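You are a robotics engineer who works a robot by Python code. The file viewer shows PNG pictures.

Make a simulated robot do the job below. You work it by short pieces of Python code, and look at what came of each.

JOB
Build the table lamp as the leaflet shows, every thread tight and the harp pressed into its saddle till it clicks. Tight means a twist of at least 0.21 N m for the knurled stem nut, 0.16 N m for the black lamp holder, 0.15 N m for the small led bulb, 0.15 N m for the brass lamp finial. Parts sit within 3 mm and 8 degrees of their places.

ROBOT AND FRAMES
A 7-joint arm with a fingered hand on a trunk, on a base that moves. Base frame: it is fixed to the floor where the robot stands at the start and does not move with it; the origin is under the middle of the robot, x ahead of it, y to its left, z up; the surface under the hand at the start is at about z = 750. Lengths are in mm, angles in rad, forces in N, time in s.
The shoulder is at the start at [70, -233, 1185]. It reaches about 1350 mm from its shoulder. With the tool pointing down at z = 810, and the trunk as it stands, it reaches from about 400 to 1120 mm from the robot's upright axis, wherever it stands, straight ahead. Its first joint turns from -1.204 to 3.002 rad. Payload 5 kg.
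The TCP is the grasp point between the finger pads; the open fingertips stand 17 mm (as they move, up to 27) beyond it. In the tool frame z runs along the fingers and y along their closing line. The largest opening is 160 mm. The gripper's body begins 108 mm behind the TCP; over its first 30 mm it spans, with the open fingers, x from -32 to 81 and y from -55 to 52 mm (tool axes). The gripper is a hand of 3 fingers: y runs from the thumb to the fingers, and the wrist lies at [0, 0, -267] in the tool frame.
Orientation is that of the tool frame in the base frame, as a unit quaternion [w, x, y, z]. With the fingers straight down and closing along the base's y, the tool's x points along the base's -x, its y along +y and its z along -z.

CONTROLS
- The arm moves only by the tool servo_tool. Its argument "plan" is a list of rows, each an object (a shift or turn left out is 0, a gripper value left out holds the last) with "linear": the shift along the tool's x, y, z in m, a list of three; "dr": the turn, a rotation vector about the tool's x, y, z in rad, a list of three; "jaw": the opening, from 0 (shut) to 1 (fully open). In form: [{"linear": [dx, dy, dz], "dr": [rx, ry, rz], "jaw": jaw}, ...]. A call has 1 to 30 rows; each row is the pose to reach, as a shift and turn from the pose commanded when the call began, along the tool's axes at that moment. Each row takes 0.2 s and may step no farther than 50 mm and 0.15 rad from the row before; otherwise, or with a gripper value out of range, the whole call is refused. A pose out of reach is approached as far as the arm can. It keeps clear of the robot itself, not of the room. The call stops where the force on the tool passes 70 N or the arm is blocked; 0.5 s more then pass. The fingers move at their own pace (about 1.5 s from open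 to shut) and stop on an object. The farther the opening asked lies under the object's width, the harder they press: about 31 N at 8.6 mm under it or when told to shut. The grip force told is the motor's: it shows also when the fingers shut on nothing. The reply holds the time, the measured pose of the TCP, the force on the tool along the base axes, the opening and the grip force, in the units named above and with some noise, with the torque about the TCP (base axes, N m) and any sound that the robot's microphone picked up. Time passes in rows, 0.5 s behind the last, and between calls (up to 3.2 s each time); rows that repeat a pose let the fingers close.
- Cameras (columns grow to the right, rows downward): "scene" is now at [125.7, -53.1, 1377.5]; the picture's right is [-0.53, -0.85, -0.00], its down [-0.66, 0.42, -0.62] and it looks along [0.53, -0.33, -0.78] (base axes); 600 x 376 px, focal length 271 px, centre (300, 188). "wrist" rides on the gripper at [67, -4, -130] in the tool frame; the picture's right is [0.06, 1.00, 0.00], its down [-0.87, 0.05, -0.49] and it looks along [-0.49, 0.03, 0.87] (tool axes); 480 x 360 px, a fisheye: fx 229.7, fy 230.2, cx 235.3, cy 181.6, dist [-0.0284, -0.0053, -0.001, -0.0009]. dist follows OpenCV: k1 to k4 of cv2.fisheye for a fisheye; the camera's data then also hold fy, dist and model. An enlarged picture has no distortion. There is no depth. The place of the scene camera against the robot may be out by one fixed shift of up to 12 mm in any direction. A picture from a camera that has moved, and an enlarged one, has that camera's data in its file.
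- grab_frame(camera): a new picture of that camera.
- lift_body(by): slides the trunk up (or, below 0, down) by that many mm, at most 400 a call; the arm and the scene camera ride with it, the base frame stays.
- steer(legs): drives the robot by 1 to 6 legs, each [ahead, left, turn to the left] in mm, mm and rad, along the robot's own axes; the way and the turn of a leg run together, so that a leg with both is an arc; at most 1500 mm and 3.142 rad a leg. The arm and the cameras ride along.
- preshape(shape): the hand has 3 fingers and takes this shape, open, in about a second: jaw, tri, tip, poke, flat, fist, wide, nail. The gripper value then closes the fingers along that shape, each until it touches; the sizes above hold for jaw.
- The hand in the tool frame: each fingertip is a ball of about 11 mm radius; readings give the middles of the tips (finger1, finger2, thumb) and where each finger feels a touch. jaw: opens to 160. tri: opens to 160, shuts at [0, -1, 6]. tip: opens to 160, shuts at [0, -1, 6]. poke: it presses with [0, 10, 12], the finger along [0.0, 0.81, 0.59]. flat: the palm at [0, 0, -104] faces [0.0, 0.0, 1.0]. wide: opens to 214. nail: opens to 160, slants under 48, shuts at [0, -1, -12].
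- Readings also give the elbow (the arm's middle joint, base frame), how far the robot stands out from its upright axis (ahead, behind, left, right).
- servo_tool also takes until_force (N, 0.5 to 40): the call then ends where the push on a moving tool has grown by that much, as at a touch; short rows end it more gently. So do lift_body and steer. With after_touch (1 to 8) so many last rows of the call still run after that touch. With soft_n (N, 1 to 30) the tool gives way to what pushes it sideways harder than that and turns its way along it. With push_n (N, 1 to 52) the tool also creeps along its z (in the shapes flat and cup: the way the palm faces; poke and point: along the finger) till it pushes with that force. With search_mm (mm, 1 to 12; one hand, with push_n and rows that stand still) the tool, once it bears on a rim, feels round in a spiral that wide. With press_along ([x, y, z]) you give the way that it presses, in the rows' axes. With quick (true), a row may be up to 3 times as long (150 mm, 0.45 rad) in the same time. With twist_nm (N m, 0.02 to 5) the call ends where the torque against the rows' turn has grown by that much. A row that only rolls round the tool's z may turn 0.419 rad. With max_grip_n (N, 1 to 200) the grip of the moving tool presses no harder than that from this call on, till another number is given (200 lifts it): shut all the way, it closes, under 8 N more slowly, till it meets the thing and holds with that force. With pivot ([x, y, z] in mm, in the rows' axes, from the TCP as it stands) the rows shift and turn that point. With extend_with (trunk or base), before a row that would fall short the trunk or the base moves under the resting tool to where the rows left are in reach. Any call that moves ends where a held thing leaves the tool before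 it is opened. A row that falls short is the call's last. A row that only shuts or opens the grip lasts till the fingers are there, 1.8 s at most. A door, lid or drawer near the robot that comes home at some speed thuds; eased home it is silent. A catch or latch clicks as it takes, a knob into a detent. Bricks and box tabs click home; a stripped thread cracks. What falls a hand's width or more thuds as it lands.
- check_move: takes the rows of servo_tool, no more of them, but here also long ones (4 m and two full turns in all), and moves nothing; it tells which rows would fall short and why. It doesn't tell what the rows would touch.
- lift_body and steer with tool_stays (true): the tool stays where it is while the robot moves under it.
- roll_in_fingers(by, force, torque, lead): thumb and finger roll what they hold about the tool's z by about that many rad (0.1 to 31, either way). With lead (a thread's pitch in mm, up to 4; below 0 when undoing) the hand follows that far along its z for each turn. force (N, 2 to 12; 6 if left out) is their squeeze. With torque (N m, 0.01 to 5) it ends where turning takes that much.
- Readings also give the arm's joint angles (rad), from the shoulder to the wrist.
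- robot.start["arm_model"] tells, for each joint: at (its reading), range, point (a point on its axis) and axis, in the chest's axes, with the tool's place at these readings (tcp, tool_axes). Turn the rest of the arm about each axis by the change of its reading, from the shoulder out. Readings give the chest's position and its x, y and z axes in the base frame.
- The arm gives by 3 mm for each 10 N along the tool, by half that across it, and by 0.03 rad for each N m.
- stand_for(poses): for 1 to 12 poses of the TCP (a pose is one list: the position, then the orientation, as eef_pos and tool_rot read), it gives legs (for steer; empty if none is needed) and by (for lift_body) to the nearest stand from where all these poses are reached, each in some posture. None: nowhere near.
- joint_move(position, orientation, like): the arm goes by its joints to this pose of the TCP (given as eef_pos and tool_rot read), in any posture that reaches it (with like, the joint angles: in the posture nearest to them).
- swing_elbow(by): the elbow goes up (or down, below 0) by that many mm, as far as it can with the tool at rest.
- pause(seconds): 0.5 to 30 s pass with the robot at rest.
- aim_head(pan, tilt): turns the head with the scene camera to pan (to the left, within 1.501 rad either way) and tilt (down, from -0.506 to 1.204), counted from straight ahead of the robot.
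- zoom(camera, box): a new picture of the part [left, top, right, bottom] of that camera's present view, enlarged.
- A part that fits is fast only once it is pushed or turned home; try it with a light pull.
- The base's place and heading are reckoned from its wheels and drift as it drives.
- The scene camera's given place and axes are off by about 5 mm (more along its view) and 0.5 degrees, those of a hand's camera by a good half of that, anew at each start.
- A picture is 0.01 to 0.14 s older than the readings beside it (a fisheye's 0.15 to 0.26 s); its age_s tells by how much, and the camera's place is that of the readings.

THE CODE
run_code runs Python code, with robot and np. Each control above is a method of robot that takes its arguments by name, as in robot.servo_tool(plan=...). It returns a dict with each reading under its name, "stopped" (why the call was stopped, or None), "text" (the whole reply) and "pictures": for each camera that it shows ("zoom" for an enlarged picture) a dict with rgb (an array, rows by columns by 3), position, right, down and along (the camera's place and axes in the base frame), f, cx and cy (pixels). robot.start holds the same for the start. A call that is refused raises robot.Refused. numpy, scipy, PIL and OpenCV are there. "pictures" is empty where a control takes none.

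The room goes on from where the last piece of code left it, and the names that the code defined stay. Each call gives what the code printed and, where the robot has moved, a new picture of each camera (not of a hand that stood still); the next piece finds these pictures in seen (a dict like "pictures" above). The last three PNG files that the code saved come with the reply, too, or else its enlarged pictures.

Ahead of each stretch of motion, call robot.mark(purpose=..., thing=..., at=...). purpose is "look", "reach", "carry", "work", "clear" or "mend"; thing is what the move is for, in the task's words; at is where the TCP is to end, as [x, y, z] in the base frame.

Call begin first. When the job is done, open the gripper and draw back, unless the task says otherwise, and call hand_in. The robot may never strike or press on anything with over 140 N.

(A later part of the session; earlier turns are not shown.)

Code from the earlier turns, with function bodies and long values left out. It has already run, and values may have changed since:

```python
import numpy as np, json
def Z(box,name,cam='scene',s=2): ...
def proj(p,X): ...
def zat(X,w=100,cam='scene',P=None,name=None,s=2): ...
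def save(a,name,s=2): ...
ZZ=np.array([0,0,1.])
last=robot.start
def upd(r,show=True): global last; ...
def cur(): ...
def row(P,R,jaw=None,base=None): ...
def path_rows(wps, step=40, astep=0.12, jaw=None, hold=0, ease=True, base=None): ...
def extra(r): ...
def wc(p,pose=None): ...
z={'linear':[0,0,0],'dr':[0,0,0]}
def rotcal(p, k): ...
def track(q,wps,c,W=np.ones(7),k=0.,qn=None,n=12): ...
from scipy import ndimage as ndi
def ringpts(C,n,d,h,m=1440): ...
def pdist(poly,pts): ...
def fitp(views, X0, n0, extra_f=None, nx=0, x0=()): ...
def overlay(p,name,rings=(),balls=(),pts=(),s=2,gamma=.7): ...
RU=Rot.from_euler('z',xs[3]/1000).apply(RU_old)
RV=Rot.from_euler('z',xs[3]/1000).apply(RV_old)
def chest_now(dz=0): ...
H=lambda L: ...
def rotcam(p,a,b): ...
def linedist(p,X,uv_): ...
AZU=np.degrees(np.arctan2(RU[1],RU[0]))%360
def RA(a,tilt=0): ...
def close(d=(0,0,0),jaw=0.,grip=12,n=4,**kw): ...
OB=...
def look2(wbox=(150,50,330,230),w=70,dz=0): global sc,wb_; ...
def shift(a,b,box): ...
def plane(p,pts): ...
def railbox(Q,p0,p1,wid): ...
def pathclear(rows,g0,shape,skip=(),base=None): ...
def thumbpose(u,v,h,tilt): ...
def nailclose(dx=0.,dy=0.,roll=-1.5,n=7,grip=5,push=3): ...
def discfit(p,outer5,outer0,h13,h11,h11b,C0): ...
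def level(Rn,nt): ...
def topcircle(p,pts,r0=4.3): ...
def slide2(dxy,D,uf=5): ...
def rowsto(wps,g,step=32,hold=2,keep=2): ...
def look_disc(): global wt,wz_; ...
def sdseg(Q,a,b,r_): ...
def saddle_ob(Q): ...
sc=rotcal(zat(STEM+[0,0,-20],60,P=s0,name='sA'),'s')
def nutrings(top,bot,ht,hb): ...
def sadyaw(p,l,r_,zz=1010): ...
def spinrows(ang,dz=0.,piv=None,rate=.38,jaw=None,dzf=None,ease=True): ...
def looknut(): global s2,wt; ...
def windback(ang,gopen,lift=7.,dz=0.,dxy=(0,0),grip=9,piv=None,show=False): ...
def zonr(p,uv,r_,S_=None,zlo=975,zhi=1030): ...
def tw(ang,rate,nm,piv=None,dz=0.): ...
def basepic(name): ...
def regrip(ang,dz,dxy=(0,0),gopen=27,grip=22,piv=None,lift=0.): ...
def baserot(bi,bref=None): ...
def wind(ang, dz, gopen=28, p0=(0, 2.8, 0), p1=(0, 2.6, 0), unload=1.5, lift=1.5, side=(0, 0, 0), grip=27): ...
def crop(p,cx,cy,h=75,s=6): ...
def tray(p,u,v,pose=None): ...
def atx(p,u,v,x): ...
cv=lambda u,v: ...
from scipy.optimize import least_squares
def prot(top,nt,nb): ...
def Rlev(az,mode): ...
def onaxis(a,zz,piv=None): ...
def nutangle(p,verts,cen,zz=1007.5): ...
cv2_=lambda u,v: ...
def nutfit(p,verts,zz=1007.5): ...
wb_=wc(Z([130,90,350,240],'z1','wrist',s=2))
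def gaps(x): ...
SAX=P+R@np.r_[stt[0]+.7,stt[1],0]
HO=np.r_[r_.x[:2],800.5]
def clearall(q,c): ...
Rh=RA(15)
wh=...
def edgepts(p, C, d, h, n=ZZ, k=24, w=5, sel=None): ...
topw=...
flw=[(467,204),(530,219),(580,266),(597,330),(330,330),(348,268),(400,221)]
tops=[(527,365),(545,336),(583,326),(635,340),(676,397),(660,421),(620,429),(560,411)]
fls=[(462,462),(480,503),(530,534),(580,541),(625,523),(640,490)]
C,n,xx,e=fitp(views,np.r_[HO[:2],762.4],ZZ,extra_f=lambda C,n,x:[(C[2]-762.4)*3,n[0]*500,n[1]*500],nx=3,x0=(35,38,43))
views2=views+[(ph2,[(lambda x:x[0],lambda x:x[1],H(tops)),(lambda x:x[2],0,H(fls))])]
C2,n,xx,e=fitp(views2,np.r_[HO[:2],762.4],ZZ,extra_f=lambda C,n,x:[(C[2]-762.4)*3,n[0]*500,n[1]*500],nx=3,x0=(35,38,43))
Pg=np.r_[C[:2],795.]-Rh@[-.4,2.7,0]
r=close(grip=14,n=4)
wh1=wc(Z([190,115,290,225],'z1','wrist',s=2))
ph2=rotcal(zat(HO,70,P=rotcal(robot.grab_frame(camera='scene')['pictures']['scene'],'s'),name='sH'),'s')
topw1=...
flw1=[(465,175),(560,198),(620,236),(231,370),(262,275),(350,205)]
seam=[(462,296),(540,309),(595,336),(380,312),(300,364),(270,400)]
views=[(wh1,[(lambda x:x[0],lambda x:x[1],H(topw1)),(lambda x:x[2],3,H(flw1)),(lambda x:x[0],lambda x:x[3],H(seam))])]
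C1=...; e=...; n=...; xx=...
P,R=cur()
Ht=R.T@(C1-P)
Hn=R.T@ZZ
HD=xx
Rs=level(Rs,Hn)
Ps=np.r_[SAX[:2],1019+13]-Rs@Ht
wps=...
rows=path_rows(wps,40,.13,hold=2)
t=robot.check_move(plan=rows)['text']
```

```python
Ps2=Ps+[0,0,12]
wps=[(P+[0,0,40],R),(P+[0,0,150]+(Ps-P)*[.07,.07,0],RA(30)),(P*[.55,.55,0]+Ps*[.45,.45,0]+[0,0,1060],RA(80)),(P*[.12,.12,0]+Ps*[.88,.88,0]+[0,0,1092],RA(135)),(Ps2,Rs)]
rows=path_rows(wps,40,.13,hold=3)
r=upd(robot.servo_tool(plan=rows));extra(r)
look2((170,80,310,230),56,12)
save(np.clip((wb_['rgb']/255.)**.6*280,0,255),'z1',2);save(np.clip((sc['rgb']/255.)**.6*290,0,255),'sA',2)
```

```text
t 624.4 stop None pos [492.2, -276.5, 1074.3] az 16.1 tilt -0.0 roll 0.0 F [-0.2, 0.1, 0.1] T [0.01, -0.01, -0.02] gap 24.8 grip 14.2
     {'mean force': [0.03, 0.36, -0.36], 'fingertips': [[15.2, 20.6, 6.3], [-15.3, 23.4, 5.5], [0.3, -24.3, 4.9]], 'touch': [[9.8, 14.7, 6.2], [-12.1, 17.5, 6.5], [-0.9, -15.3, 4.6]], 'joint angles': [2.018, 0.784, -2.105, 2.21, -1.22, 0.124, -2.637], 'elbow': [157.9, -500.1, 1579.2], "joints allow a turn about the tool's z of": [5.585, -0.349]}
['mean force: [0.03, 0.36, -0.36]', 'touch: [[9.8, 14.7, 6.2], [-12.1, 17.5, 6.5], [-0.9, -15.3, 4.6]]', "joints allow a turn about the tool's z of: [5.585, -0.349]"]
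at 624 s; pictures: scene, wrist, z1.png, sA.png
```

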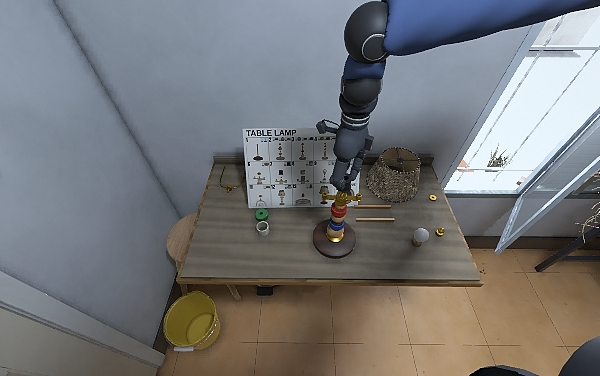

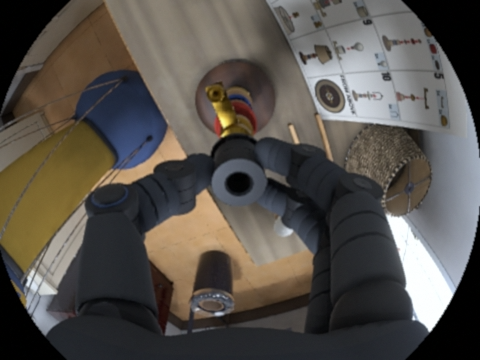

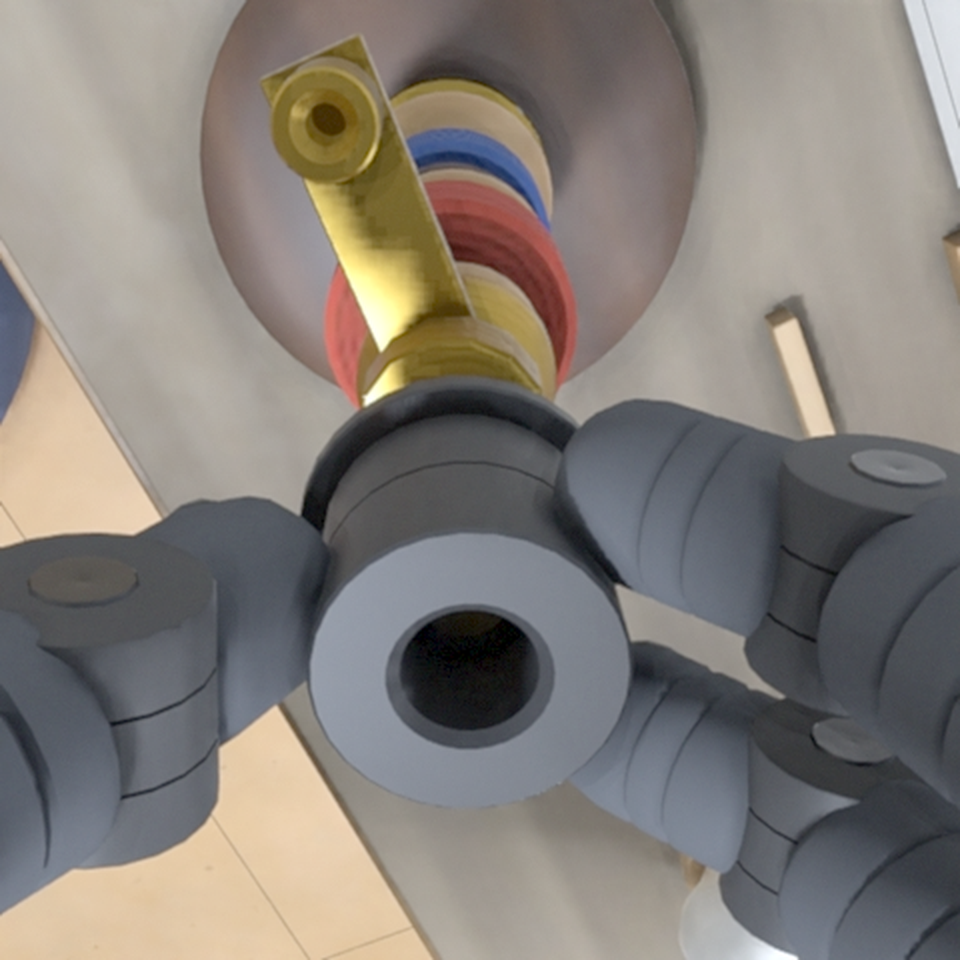

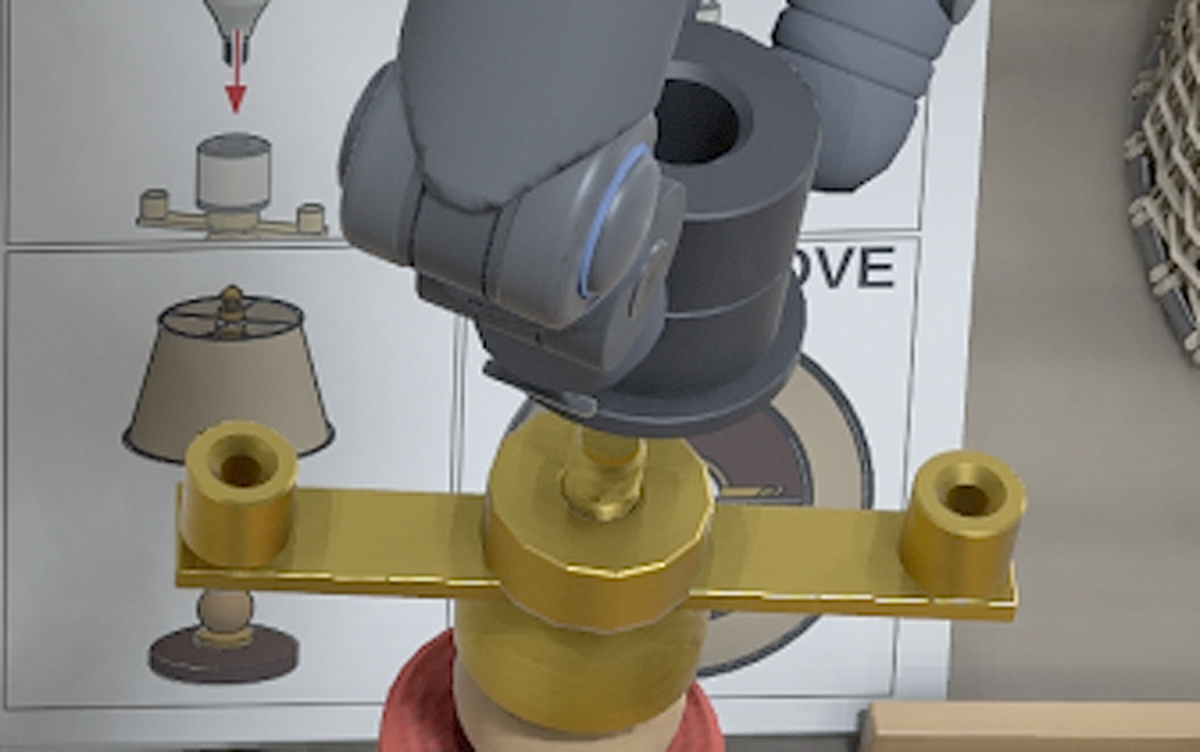

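```python
tw_=[(470,533),(550,553),(610,605),(631,672),(605,745),(540,793),(470,807),(385,786),(328,735),(310,672),(330,605),(390,553)]
fw_=[(465,377),(530,391),(572,420),(400,392),(340,436),(303,505)]
sw_=[(465,462),(520,470),(553,484),(400,475),(350,510)]
ts_=[(690,21),(760,38),(805,80),(820,130),(795,187),(745,212),(695,219)]
fs_=[(805,322),(795,368),(760,406),(715,430),(665,437),(610,431)]
ss_=[(670,316),(720,311),(760,297),(785,275)]
nutw=[(408,354),(455,341),(503,353),(536,385),(374,383)]
nuts=[(493,513),(520,553),(565,572),(619,574),(668,562),(702,535),(715,497),(493,457)]
P,R=cur();C0=P+R@Ht
def fitall(x,show=False):
    n_=np.r_[x[3],x[4],1.];n_/=np.linalg.norm(n_);Cc=x[:3];S=np.r_[x[5:7],0];s_=rotcam(sc,x[7],x[8]);psi=x[9];D,Hh,Df,Hs=x[10:14];out=[]
    for p,d,h,pts in ((wb_,D,Hh,tw_),(wb_,Df,3,fw_),(wb_,D,Hs,sw_),(s_,D,Hh,ts_),(s_,Df,0,fs_),(s_,D,Hs,ss_)):
        out+=pdist(proj(p,ringpts(Cc,n_,d,h,360)),np.array(H(pts)))
    zo=x[14]
    for p,pts in ((wb_,nutw),(s_,nuts)):out+=pdist(proj(p,ringpts(S+[0,0,1007.7+zo],ZZ,30.2,0,360)),np.array(H(pts)))
    e=np.cos(psi)*RU+np.sin(psi)*RV
    for p,sg,uv in ((wb_,-1,(327,120)),(s_,-1,(241,458)),(s_,1,(970,491))):out+=list((proj(p,S+sg*48.25*e+[0,0,1009.5+zo])[0]-H([uv])[0])*2)
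    out+=[linedist(s_,S,H([(612,441)])[0])*2,x[7]*.02,x[8]*.02,(Hh-39)*.5,zo*.5]
    return out
rr=least_squares(fitall,np.r_[C0,0,0,SAX[:2],0,0,-.07,34.5,39,42,20,0],x_scale=np.r_[1,1,1,.02,.02,1,1,1,1,.02,1,1,1,1,1]);x=rr.x
print(np.round(rr.fun,1));print('holder',x[:3].round(1),'n',(x[3:5]*100).round(1),'stem',x[5:7].round(1),'psi',np.degrees(x[9]).round(1),x[7:9].round(1),x[10:].round(1))
print('holder in tool',R.T@(x[:3]-P),'stem in tool',R.T@(np.r_[x[5:7],1019]-P))
```

```text
[-0.4  0.9  0.9 -0.1 -0.5 -0.   0.1  0.6  0.2  0.3 -0.   0.1 -1.9 -0.6  1.7 -0.6  0.9  0.3  0.3  0.1 -0.7 -0.7 -1.6  2.2 -1.1 -0.5  0.4 -0.2  0.6
  0.  -0.6 -0.2  0.7 -0.3  0.1  0.4  1.4  1.1 -0.9 -1.8  2.3  2.4  2.6  3.1  1.  -2.1 -4.9 -3.  -0.3  0.   0.2  0.6  0.7 -1.6  2.9 -1.2  0.1 -0.3
  3.5 -0.6  0.  -0.1 -1.   0.9]
holder [ 491.8 -278.8 1044.3] n [-2.7 -1.3] stem [ 492.1 -278. ] psi -4.8 [ 0.7 -3.2] [34.3 37.  42.4 18.3  1.7]
holder in tool [-1.08  2.13 29.98] stem in tool [-0.55  1.36 55.3 ]
at 624 s; pictures: none, as the robot has not moved
```

```python
D,Hh,Df,Hs=HD
Cn,nn,_,e=fitp([(wb_,[(D,Hh,H(tw_)),(Df,3,H(fw_)),(D,Hs,H(sw_))])],C0,ZZ)
print('now in tool',R.T@(Cn-P),R.T@nn*100,e,' at pick',Ht)
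overlay(wb_,'ov',rings=[(C0,R@Hn,D,Hh),(C0,R@Hn,Df,3),(C0,R@Hn,D,Hs)],gamma=.6)
```

```text
now in tool [-1.2   1.85 32.43] [ -1.37   1.01 -99.99] 1.72  at pick [-1.13  1.91 31.2 ]
at 624 s; pictures: ov.png
```

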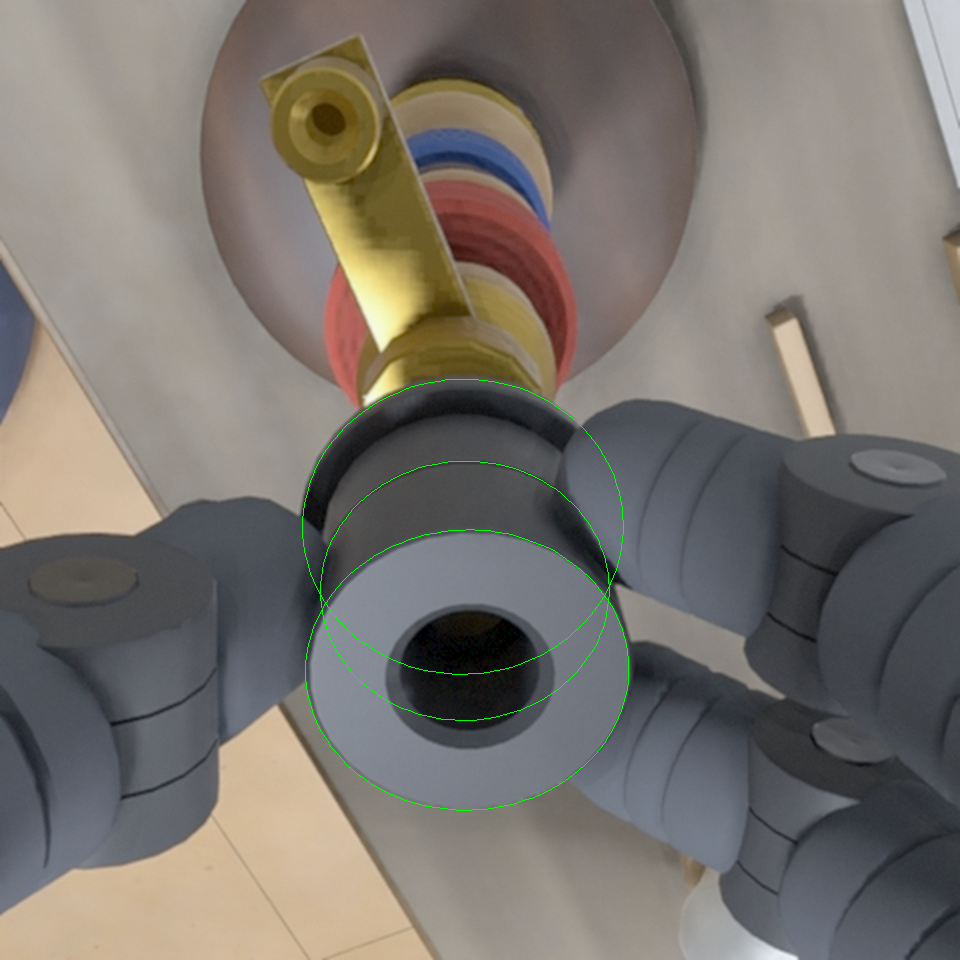

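```python
P,R=cur();d=np.array([.3,.7,0])
rows=[row(P+d-[0,0,k],R) for k in (6,14,19,22,24,26,28,30,32,34,36,38)]
r=upd(robot.servo_tool(plan=rows,until_force=2.5));extra(r)
print('went down',P[2]-cur()[0][2])
def lookh(w=50,dz=10,box=(185,105,295,225)):
    look2(box,w,dz);save(np.clip((wb_['rgb']/255.)**.6*280,0,255),'z1',2);save(np.clip((sc['rgb']/255.)**.6*290,0,255),'sA',2)
lookh()
```

```text
t 626.6 stop stopped in row 8: the force on the tool changed by as much as was asked; the commanded pose now lies on the row's line, as far along as the tool got pos [492.4, -275.6, 1047.4] az 16.1 tilt -0.3 roll 0.3 F [-1.9, 0.8, 1.1] T [-0.03, -0.01, -0.01] gap 24.5 grip 14.0
     {'fingertips': [[15.2, 20.6, 6.3], [-15.3, 23.4, 5.5], [0.3, -24.3, 4.9]], 'touch': [[10.3, 13.6, 5.2], [-11.4, 16.0, 6.1], [-0.3, -14.2, 4.9]], 'joint angles': [1.972, 0.777, -2.115, 2.204, -1.201, 0.07, -2.637], 'elbow': [169.4, -505.3, 1561.3], "joints allow a turn about the tool's z of": [5.585, -0.349], 'stopped in row 8': "the force on the tool changed by as much as was asked; the commanded pose now lies on the row's line, as far along as the tool got"}
['touch: [[10.3, 13.6, 5.2], [-11.4, 16.0, 6.1], [-0.3, -14.2, 4.9]]', "joints allow a turn about the tool's z of: [5.585, -0.349]", "stopped in row 8: the force on the tool changed by as much as was asked; the commanded pose now lies on the row's line, as far along as the tool got"]
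went down 26.899999999999864
at 627 s; pictures: scene, wrist, z1.png, sA.png
```

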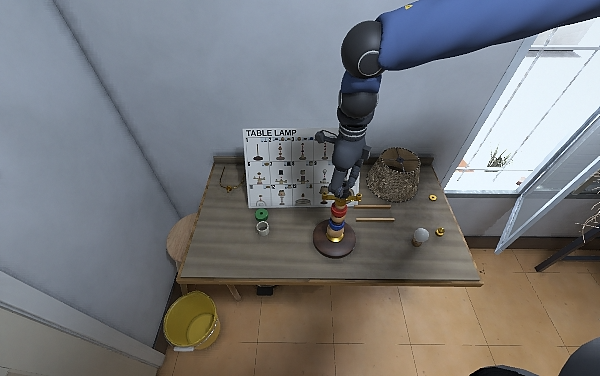

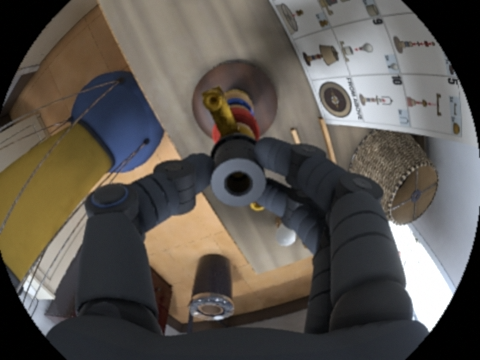

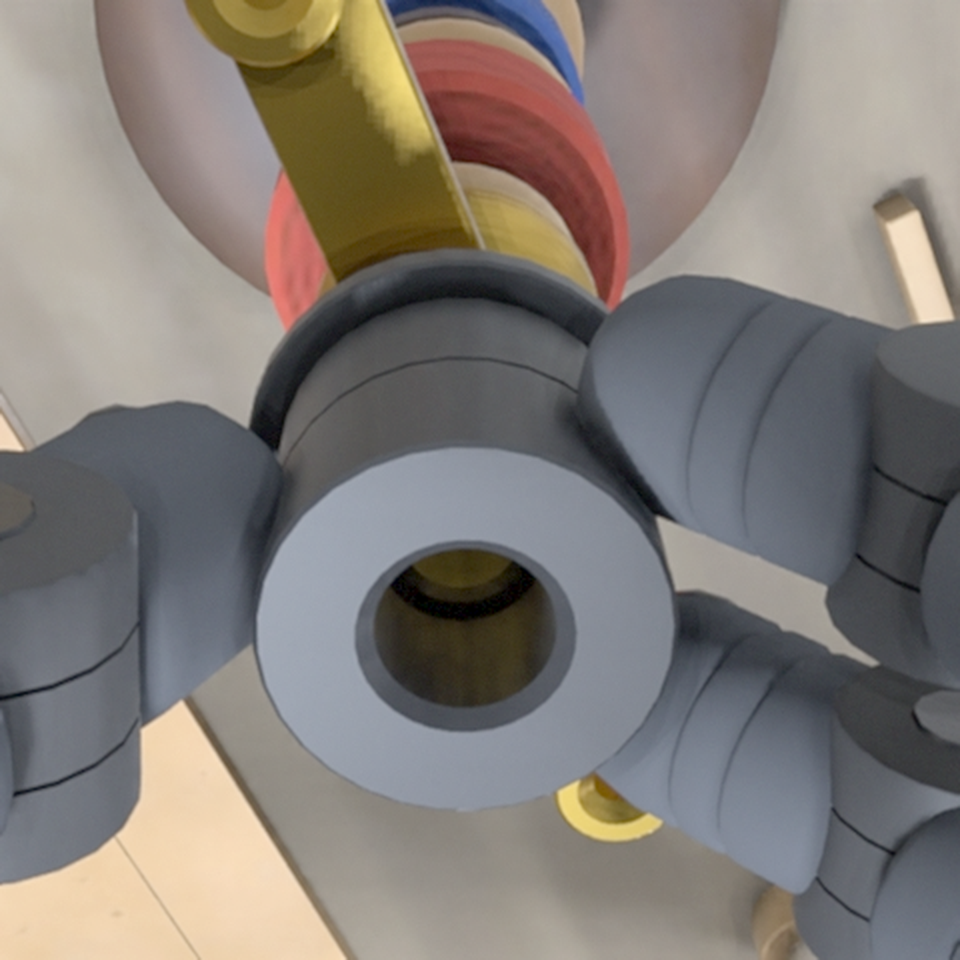

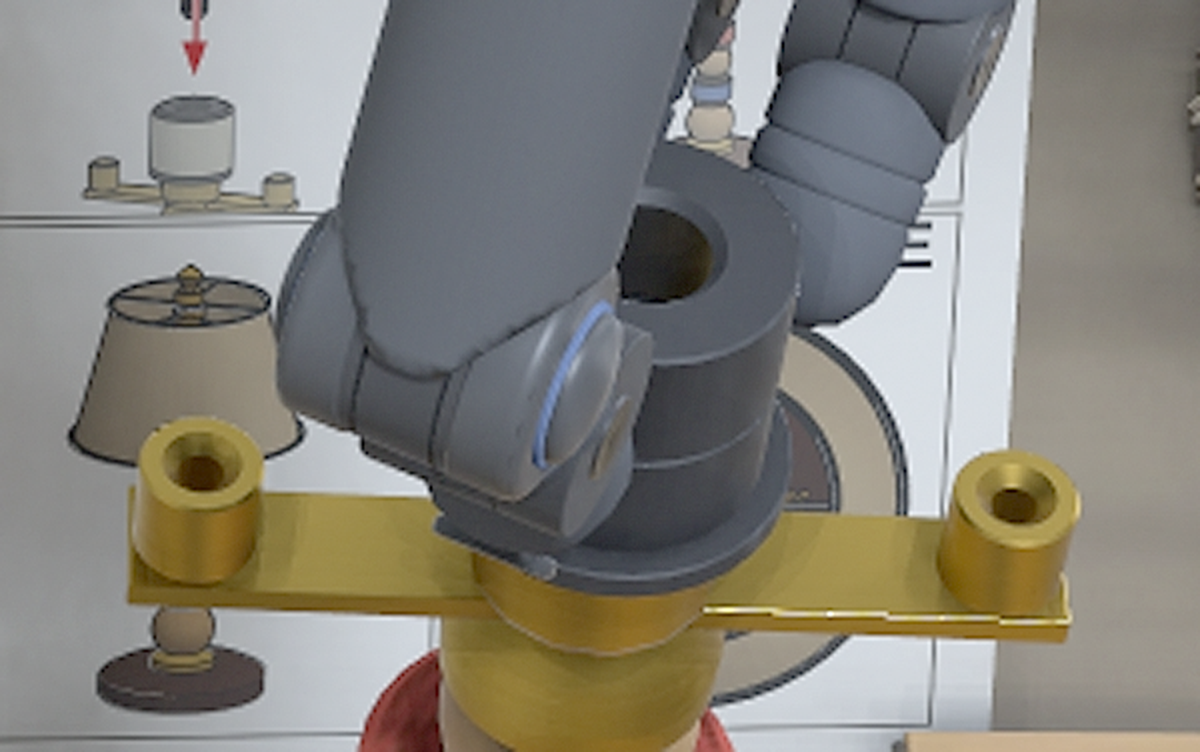

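```python
def holderfit(tw_,fw_,sw_,ts_,fs_,ss_,cups,nuts=(),nutlow=()):
    P,R=cur();C0=P+R@Ht
    def f(x):
        n_=np.r_[x[3],x[4],1.];n_/=np.linalg.norm(n_);Cc=x[:3];S=np.r_[x[5:7],0];s_=rotcam(sc,x[7],x[8]);psi=x[9];D,Hh,Df,Hs=34.3,38,42.3,19.3;out=[];zo=x[10]
        for p,d,h,pts in ((wb_,D,Hh,tw_),(wb_,Df,3,fw_),(wb_,D,Hs,sw_),(s_,D,Hh,ts_),(s_,Df,0,fs_),(s_,D,Hs,ss_)):
            if len(pts):out+=pdist(proj(p,ringpts(Cc,n_,d,h,360)),np.array(H(pts)))
        e=np.cos(psi)*RU+np.sin(psi)*RV
        for k,sg,uv in cups:out+=list((proj(wb_ if k=='w' else s_,S+sg*48.25*e+[0,0,1009.5+zo])[0]-H([uv])[0])*2)
        out+=[x[7]*.02,x[8]*.02,zo*.5,x[3]*50,x[4]*50];return out
    rr=least_squares(f,np.r_[C0,0,0,SAX[:2],0,0,-.07,0],x_scale=np.r_[1,1,1,.02,.02,1,1,1,1,.02,1]);x=rr.x
    print('max res',np.abs(rr.fun).max().round(1),'holder',x[:3].round(1),'n',(x[3:5]*100).round(1),'stem',x[5:7].round(1),'psi',np.degrees(x[9]).round(1),'zo',x[10].round(1),'above cups',(x[2]-1009.5-x[10]).round(1))
    print('holder in tool',R.T@(x[:3]-P),'stem in tool',R.T@(np.r_[x[5:7],1019]-P));return x
x=holderfit([(467,447),(570,470),(645,535),(676,630),(645,730),(560,792),(467,810),(360,785),(285,720),(257,630),(290,530),(370,468)],
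 [(460,249),(540,263),(600,298),(380,263),(300,320),(252,410)],[(460,357),(530,368),(577,390),(380,372),(310,420)],
 [(665,141),(740,165),(785,210),(800,265),(780,322),(725,355),(665,365)],[(791,465),(780,520),(740,565),(690,588),(630,595),(570,587)],[(640,466),(700,458),(745,437),(765,415)],
 [('s',-1,(202,460)),('s',1,(1016,493)),('w',1,(610,790)),('w',-1,(262,-8))])
```

```text
max res 4.7 holder [ 491.1 -278.3 1014.9] n [-2.2  0.1] stem [ 490.2 -278.4] psi -4.4 zo 1.9 above cups 3.4
holder in tool [-2.19  2.05 32.54] stem in tool [-3.01  1.92 28.39]
at 627 s; pictures: none, as the robot has not moved
```

```python
robot.mark(purpose='work',thing='black lamp holder',at=[492,-277,1042])
PIV=np.array([-.9,2.3,0])
r=upd(robot.servo_tool(plan=spinrows(5.5,1.3,PIV,rate=.36),twist_nm=.12,max_grip_n=11));extra(r)
lookh()
```

```text
t 630.5 stop None pos [490.2, -274.9, 1046.3] az 60.9 tilt -0.1 roll 0.3 F [0.4, 5.2, -0.1] T [0.05, 0.05, 0.04] gap 24.4 grip 11.2
     {'fingertips': [[15.0, 19.9, 5.8], [-15.4, 23.0, 5.5], [0.3, -24.6, 5.0]], 'touch': [[9.8, 14.5, 5.4], [-11.6, 15.8, 5.9], [-0.7, -15.8, 4.7]], 'joint angles': [1.892, 0.808, -2.009, 2.201, -1.281, 0.051, 2.854], 'elbow': [164.8, -515.5, 1531.4], "joints allow a turn about the tool's z of": [0.175, -5.76]}
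['touch: [[9.8, 14.5, 5.4], [-11.6, 15.8, 5.9], [-0.7, -15.8, 4.7]]', "joints allow a turn about the tool's z of: [0.175, -5.76]"]
at 630 s; pictures: scene, wrist, z1.png, sA.png
```

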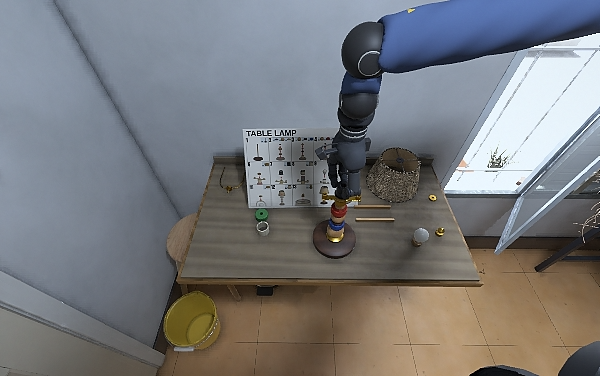

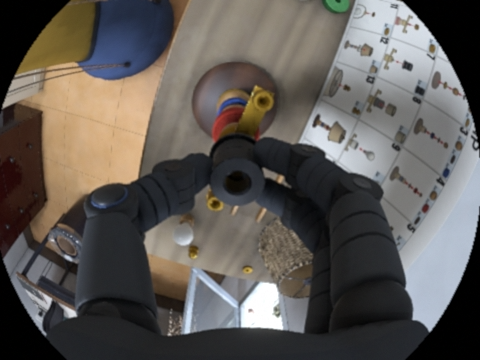

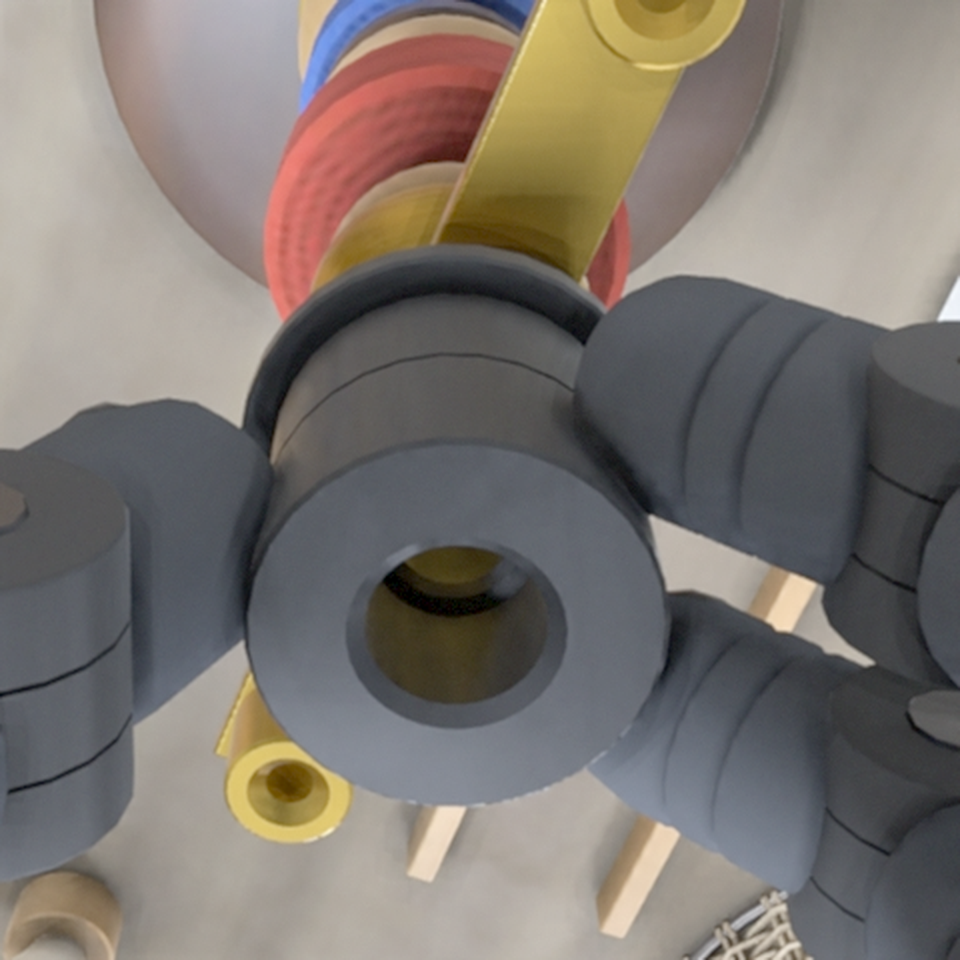

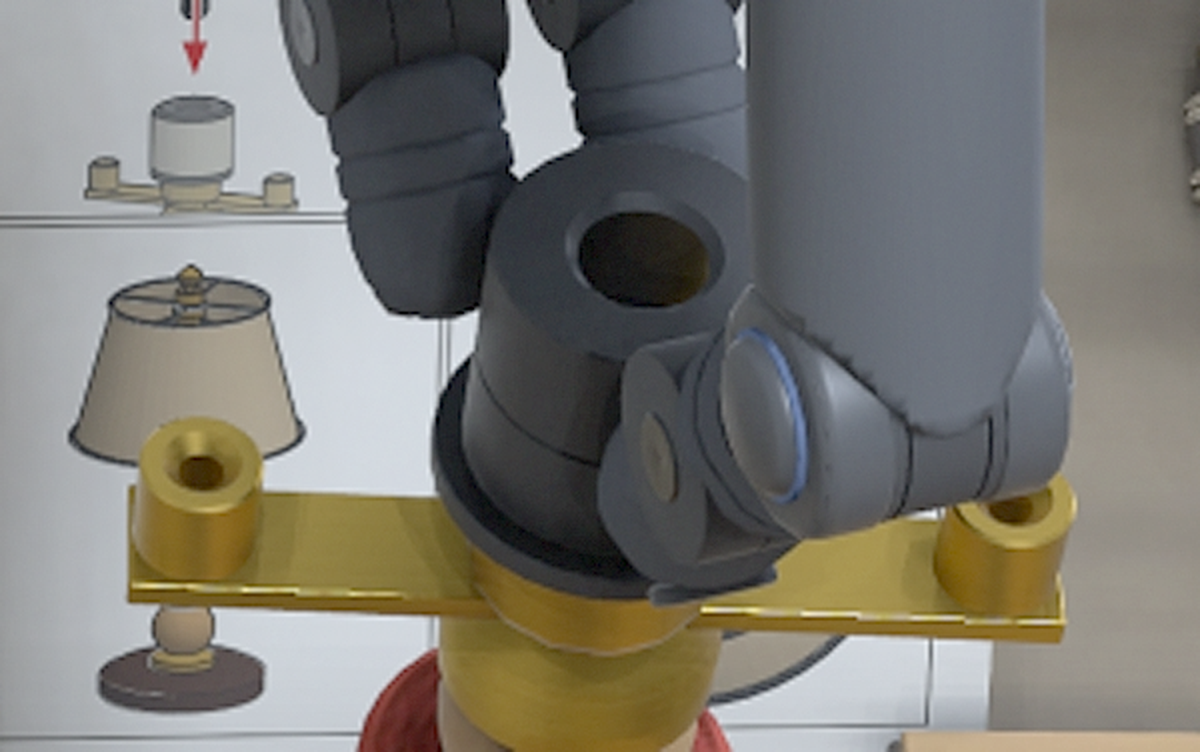

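```python
g=35/160
rows=[dict(z,jaw=g)]+spinrows(-5.75,0,PIV,rate=.41,jaw=g);rows+=[dict(rows[-1])]*2
r=upd(robot.servo_tool(plan=rows));extra(r)
lookh()
```

```text
t 636.1 stop None pos [493.1, -275.3, 1045.7] az 30.9 tilt -0.1 roll 0.1 F [0.2, -0.4, 0.2] T [0.0, 0.0, 0.04] gap 35.3 grip 0.1
     {'mean force': [0.29, -0.3, -0.37], 'fingertips': [[15.1, 28.3, 6.1], [-15.1, 28.1, 7.1], [0.1, -28.8, 4.8]], 'joint angles': [2.04, 0.742, -2.217, 2.206, -1.122, 0.087, -2.883], 'elbow': [176.6, -494.5, 1589.6], "joints allow a turn about the tool's z of": [5.934, -0.175]}
['mean force: [0.29, -0.3, -0.37]', "joints allow a turn about the tool's z of: [5.934, -0.175]"]
at 636 s; pictures: scene, wrist, z1.png, sA.png
```

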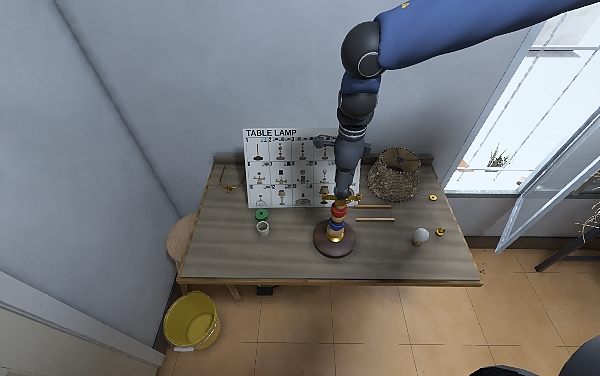

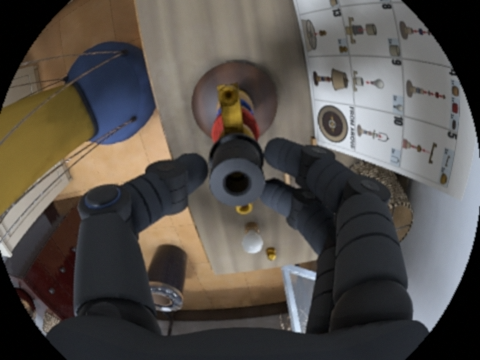

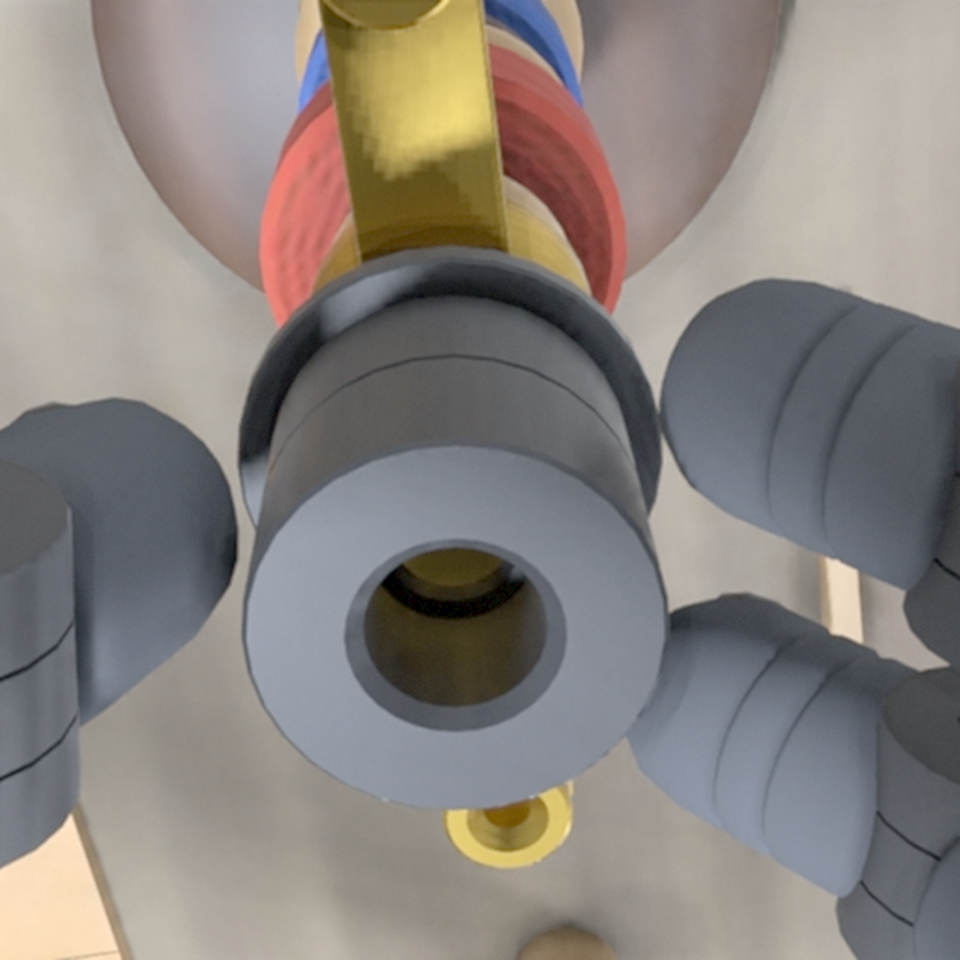

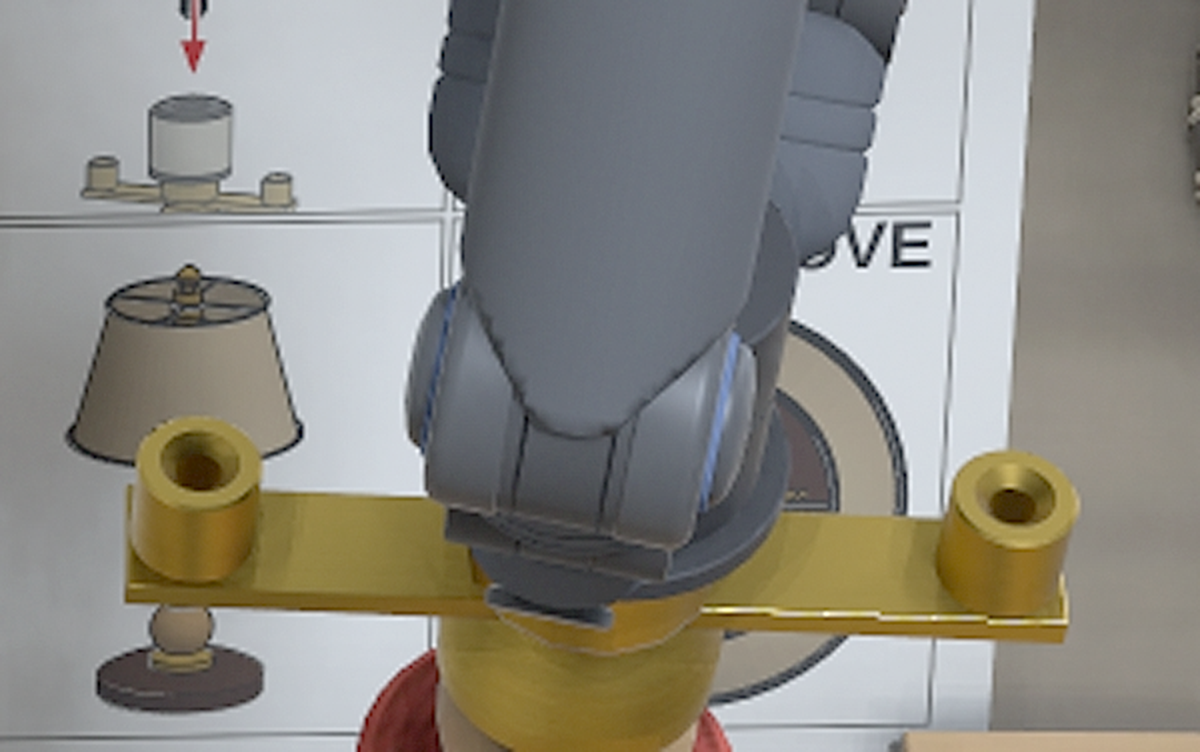

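```python
PIV=np.array([-.4,2.3,0])
def brief(r):
    R=cur()[1];az=np.degrees(np.arctan2(R[1,0],R[0,0]))
    print('t',r['clock'],'a %.1f'%((az-AZU+180)%360-180),'pos',r['eef_pos'],'T',r['wrist_torque'],'F',r['force'],'grip',r['gripper_force'],'gap',r['finger_gap'],r['stopped']);return r
brief(upd(robot.servo_tool(plan=[dict(linear=[-.0005,-.0009,0],dr=[0,0,0],jaw=0.)]*3,max_grip_n=9),False))
for k in range(2):
    r=brief(upd(robot.servo_tool(plan=spinrows(5.75,1.0,PIV,rate=.38),twist_nm=.12),False))
    if r['stopped'] or k==1:break
    r=brief(windback(5.75,35,lift=0,grip=9,piv=PIV))
    if r['stopped']:break
lookh()
```

```text
t 637.2 a 164.3 pos [491.4, -275.2, 1045.0] T [-0.02, 0.01, 0.01] F [1.3, -1.7, 0.1] grip 6.2 gap 26.4 None
t 641.1 a -165.1 pos [489.5, -275.5, 1043.8] T [0.03, -0.05, 0.02] F [1.8, 0.5, -0.2] grip 8.0 gap 24.4 None
t 647.1 a 163.9 pos [492.1, -275.6, 1044.5] T [0.03, 0.0, -0.01] F [-0.1, -0.1, -0.1] grip 7.2 gap 25.6 None
t 651.0 a -165.5 pos [491.5, -277.4, 1042.6] T [0.0, 0.01, 0.05] F [0.2, -0.1, -0.5] grip 8.9 gap 26.1 None
at 651 s; pictures: scene, wrist, z1.png, sA.png
```

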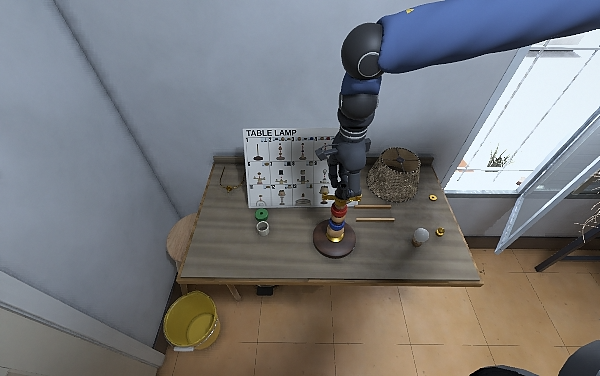

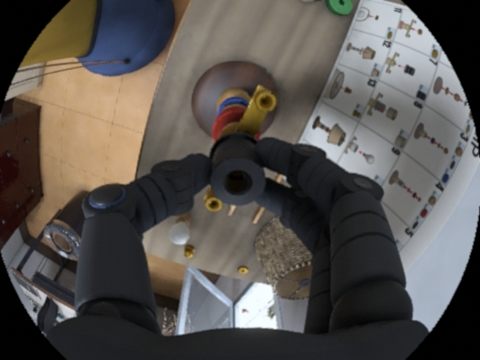

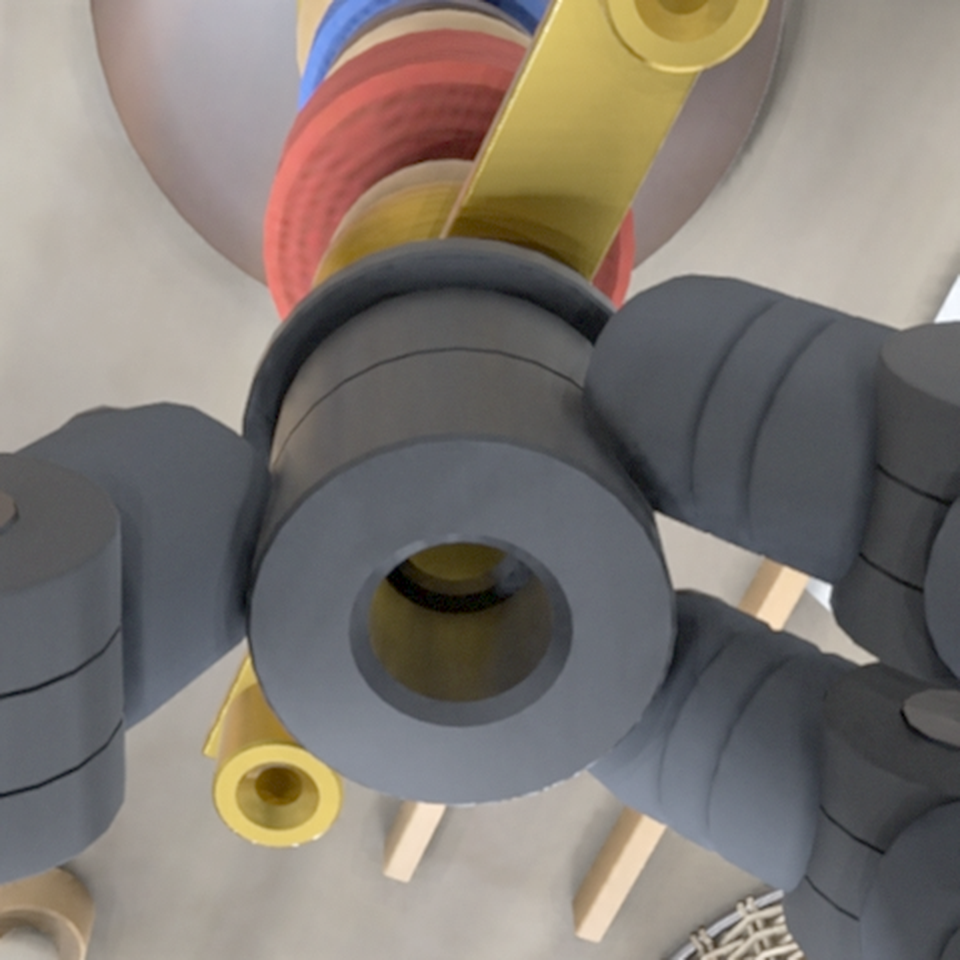

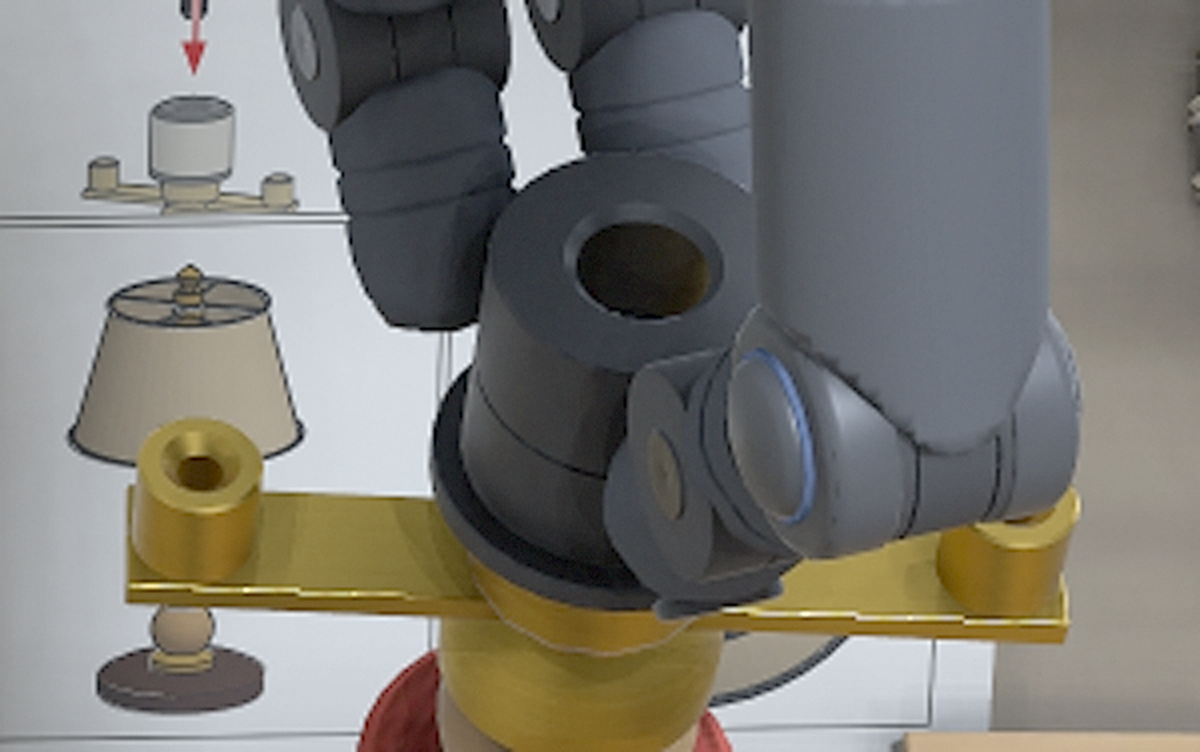

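```python
for k in range(3):
    r=brief(windback(5.75,35,lift=0,grip=9,piv=PIV))
    if r['stopped']:break
    r=brief(upd(robot.servo_tool(plan=spinrows(5.75,.92,PIV,rate=.38),twist_nm=.11),False))
    if r['stopped'] or last['wrist_torque'][2]>.1:break
lookh()
```

```text
t 656.8 a 164.3 pos [490.3, -275.0, 1042.2] T [0.01, -0.01, 0.03] F [0.1, 1.7, -0.1] grip 6.8 gap 26.3 None
t 660.6 a -165.6 pos [490.1, -274.9, 1041.1] T [-0.02, 0.04, -0.02] F [-2.6, 0.1, -0.1] grip 8.5 gap 25.4 None
t 666.7 a 163.9 pos [491.8, -275.1, 1041.8] T [-0.03, -0.04, -0.02] F [0.2, 0.0, -0.2] grip 8.0 gap 26.8 None
t 670.4 a -130.0 pos [491.7, -275.1, 1042.9] T [0.04, -0.01, 0.0] F [1.4, 5.4, 0.2] grip 8.7 gap 11.9 stopped in row 17: the held thing left the tool; the commanded pose is now the measured one
at 670 s; pictures: scene, wrist, z1.png, sA.png
```

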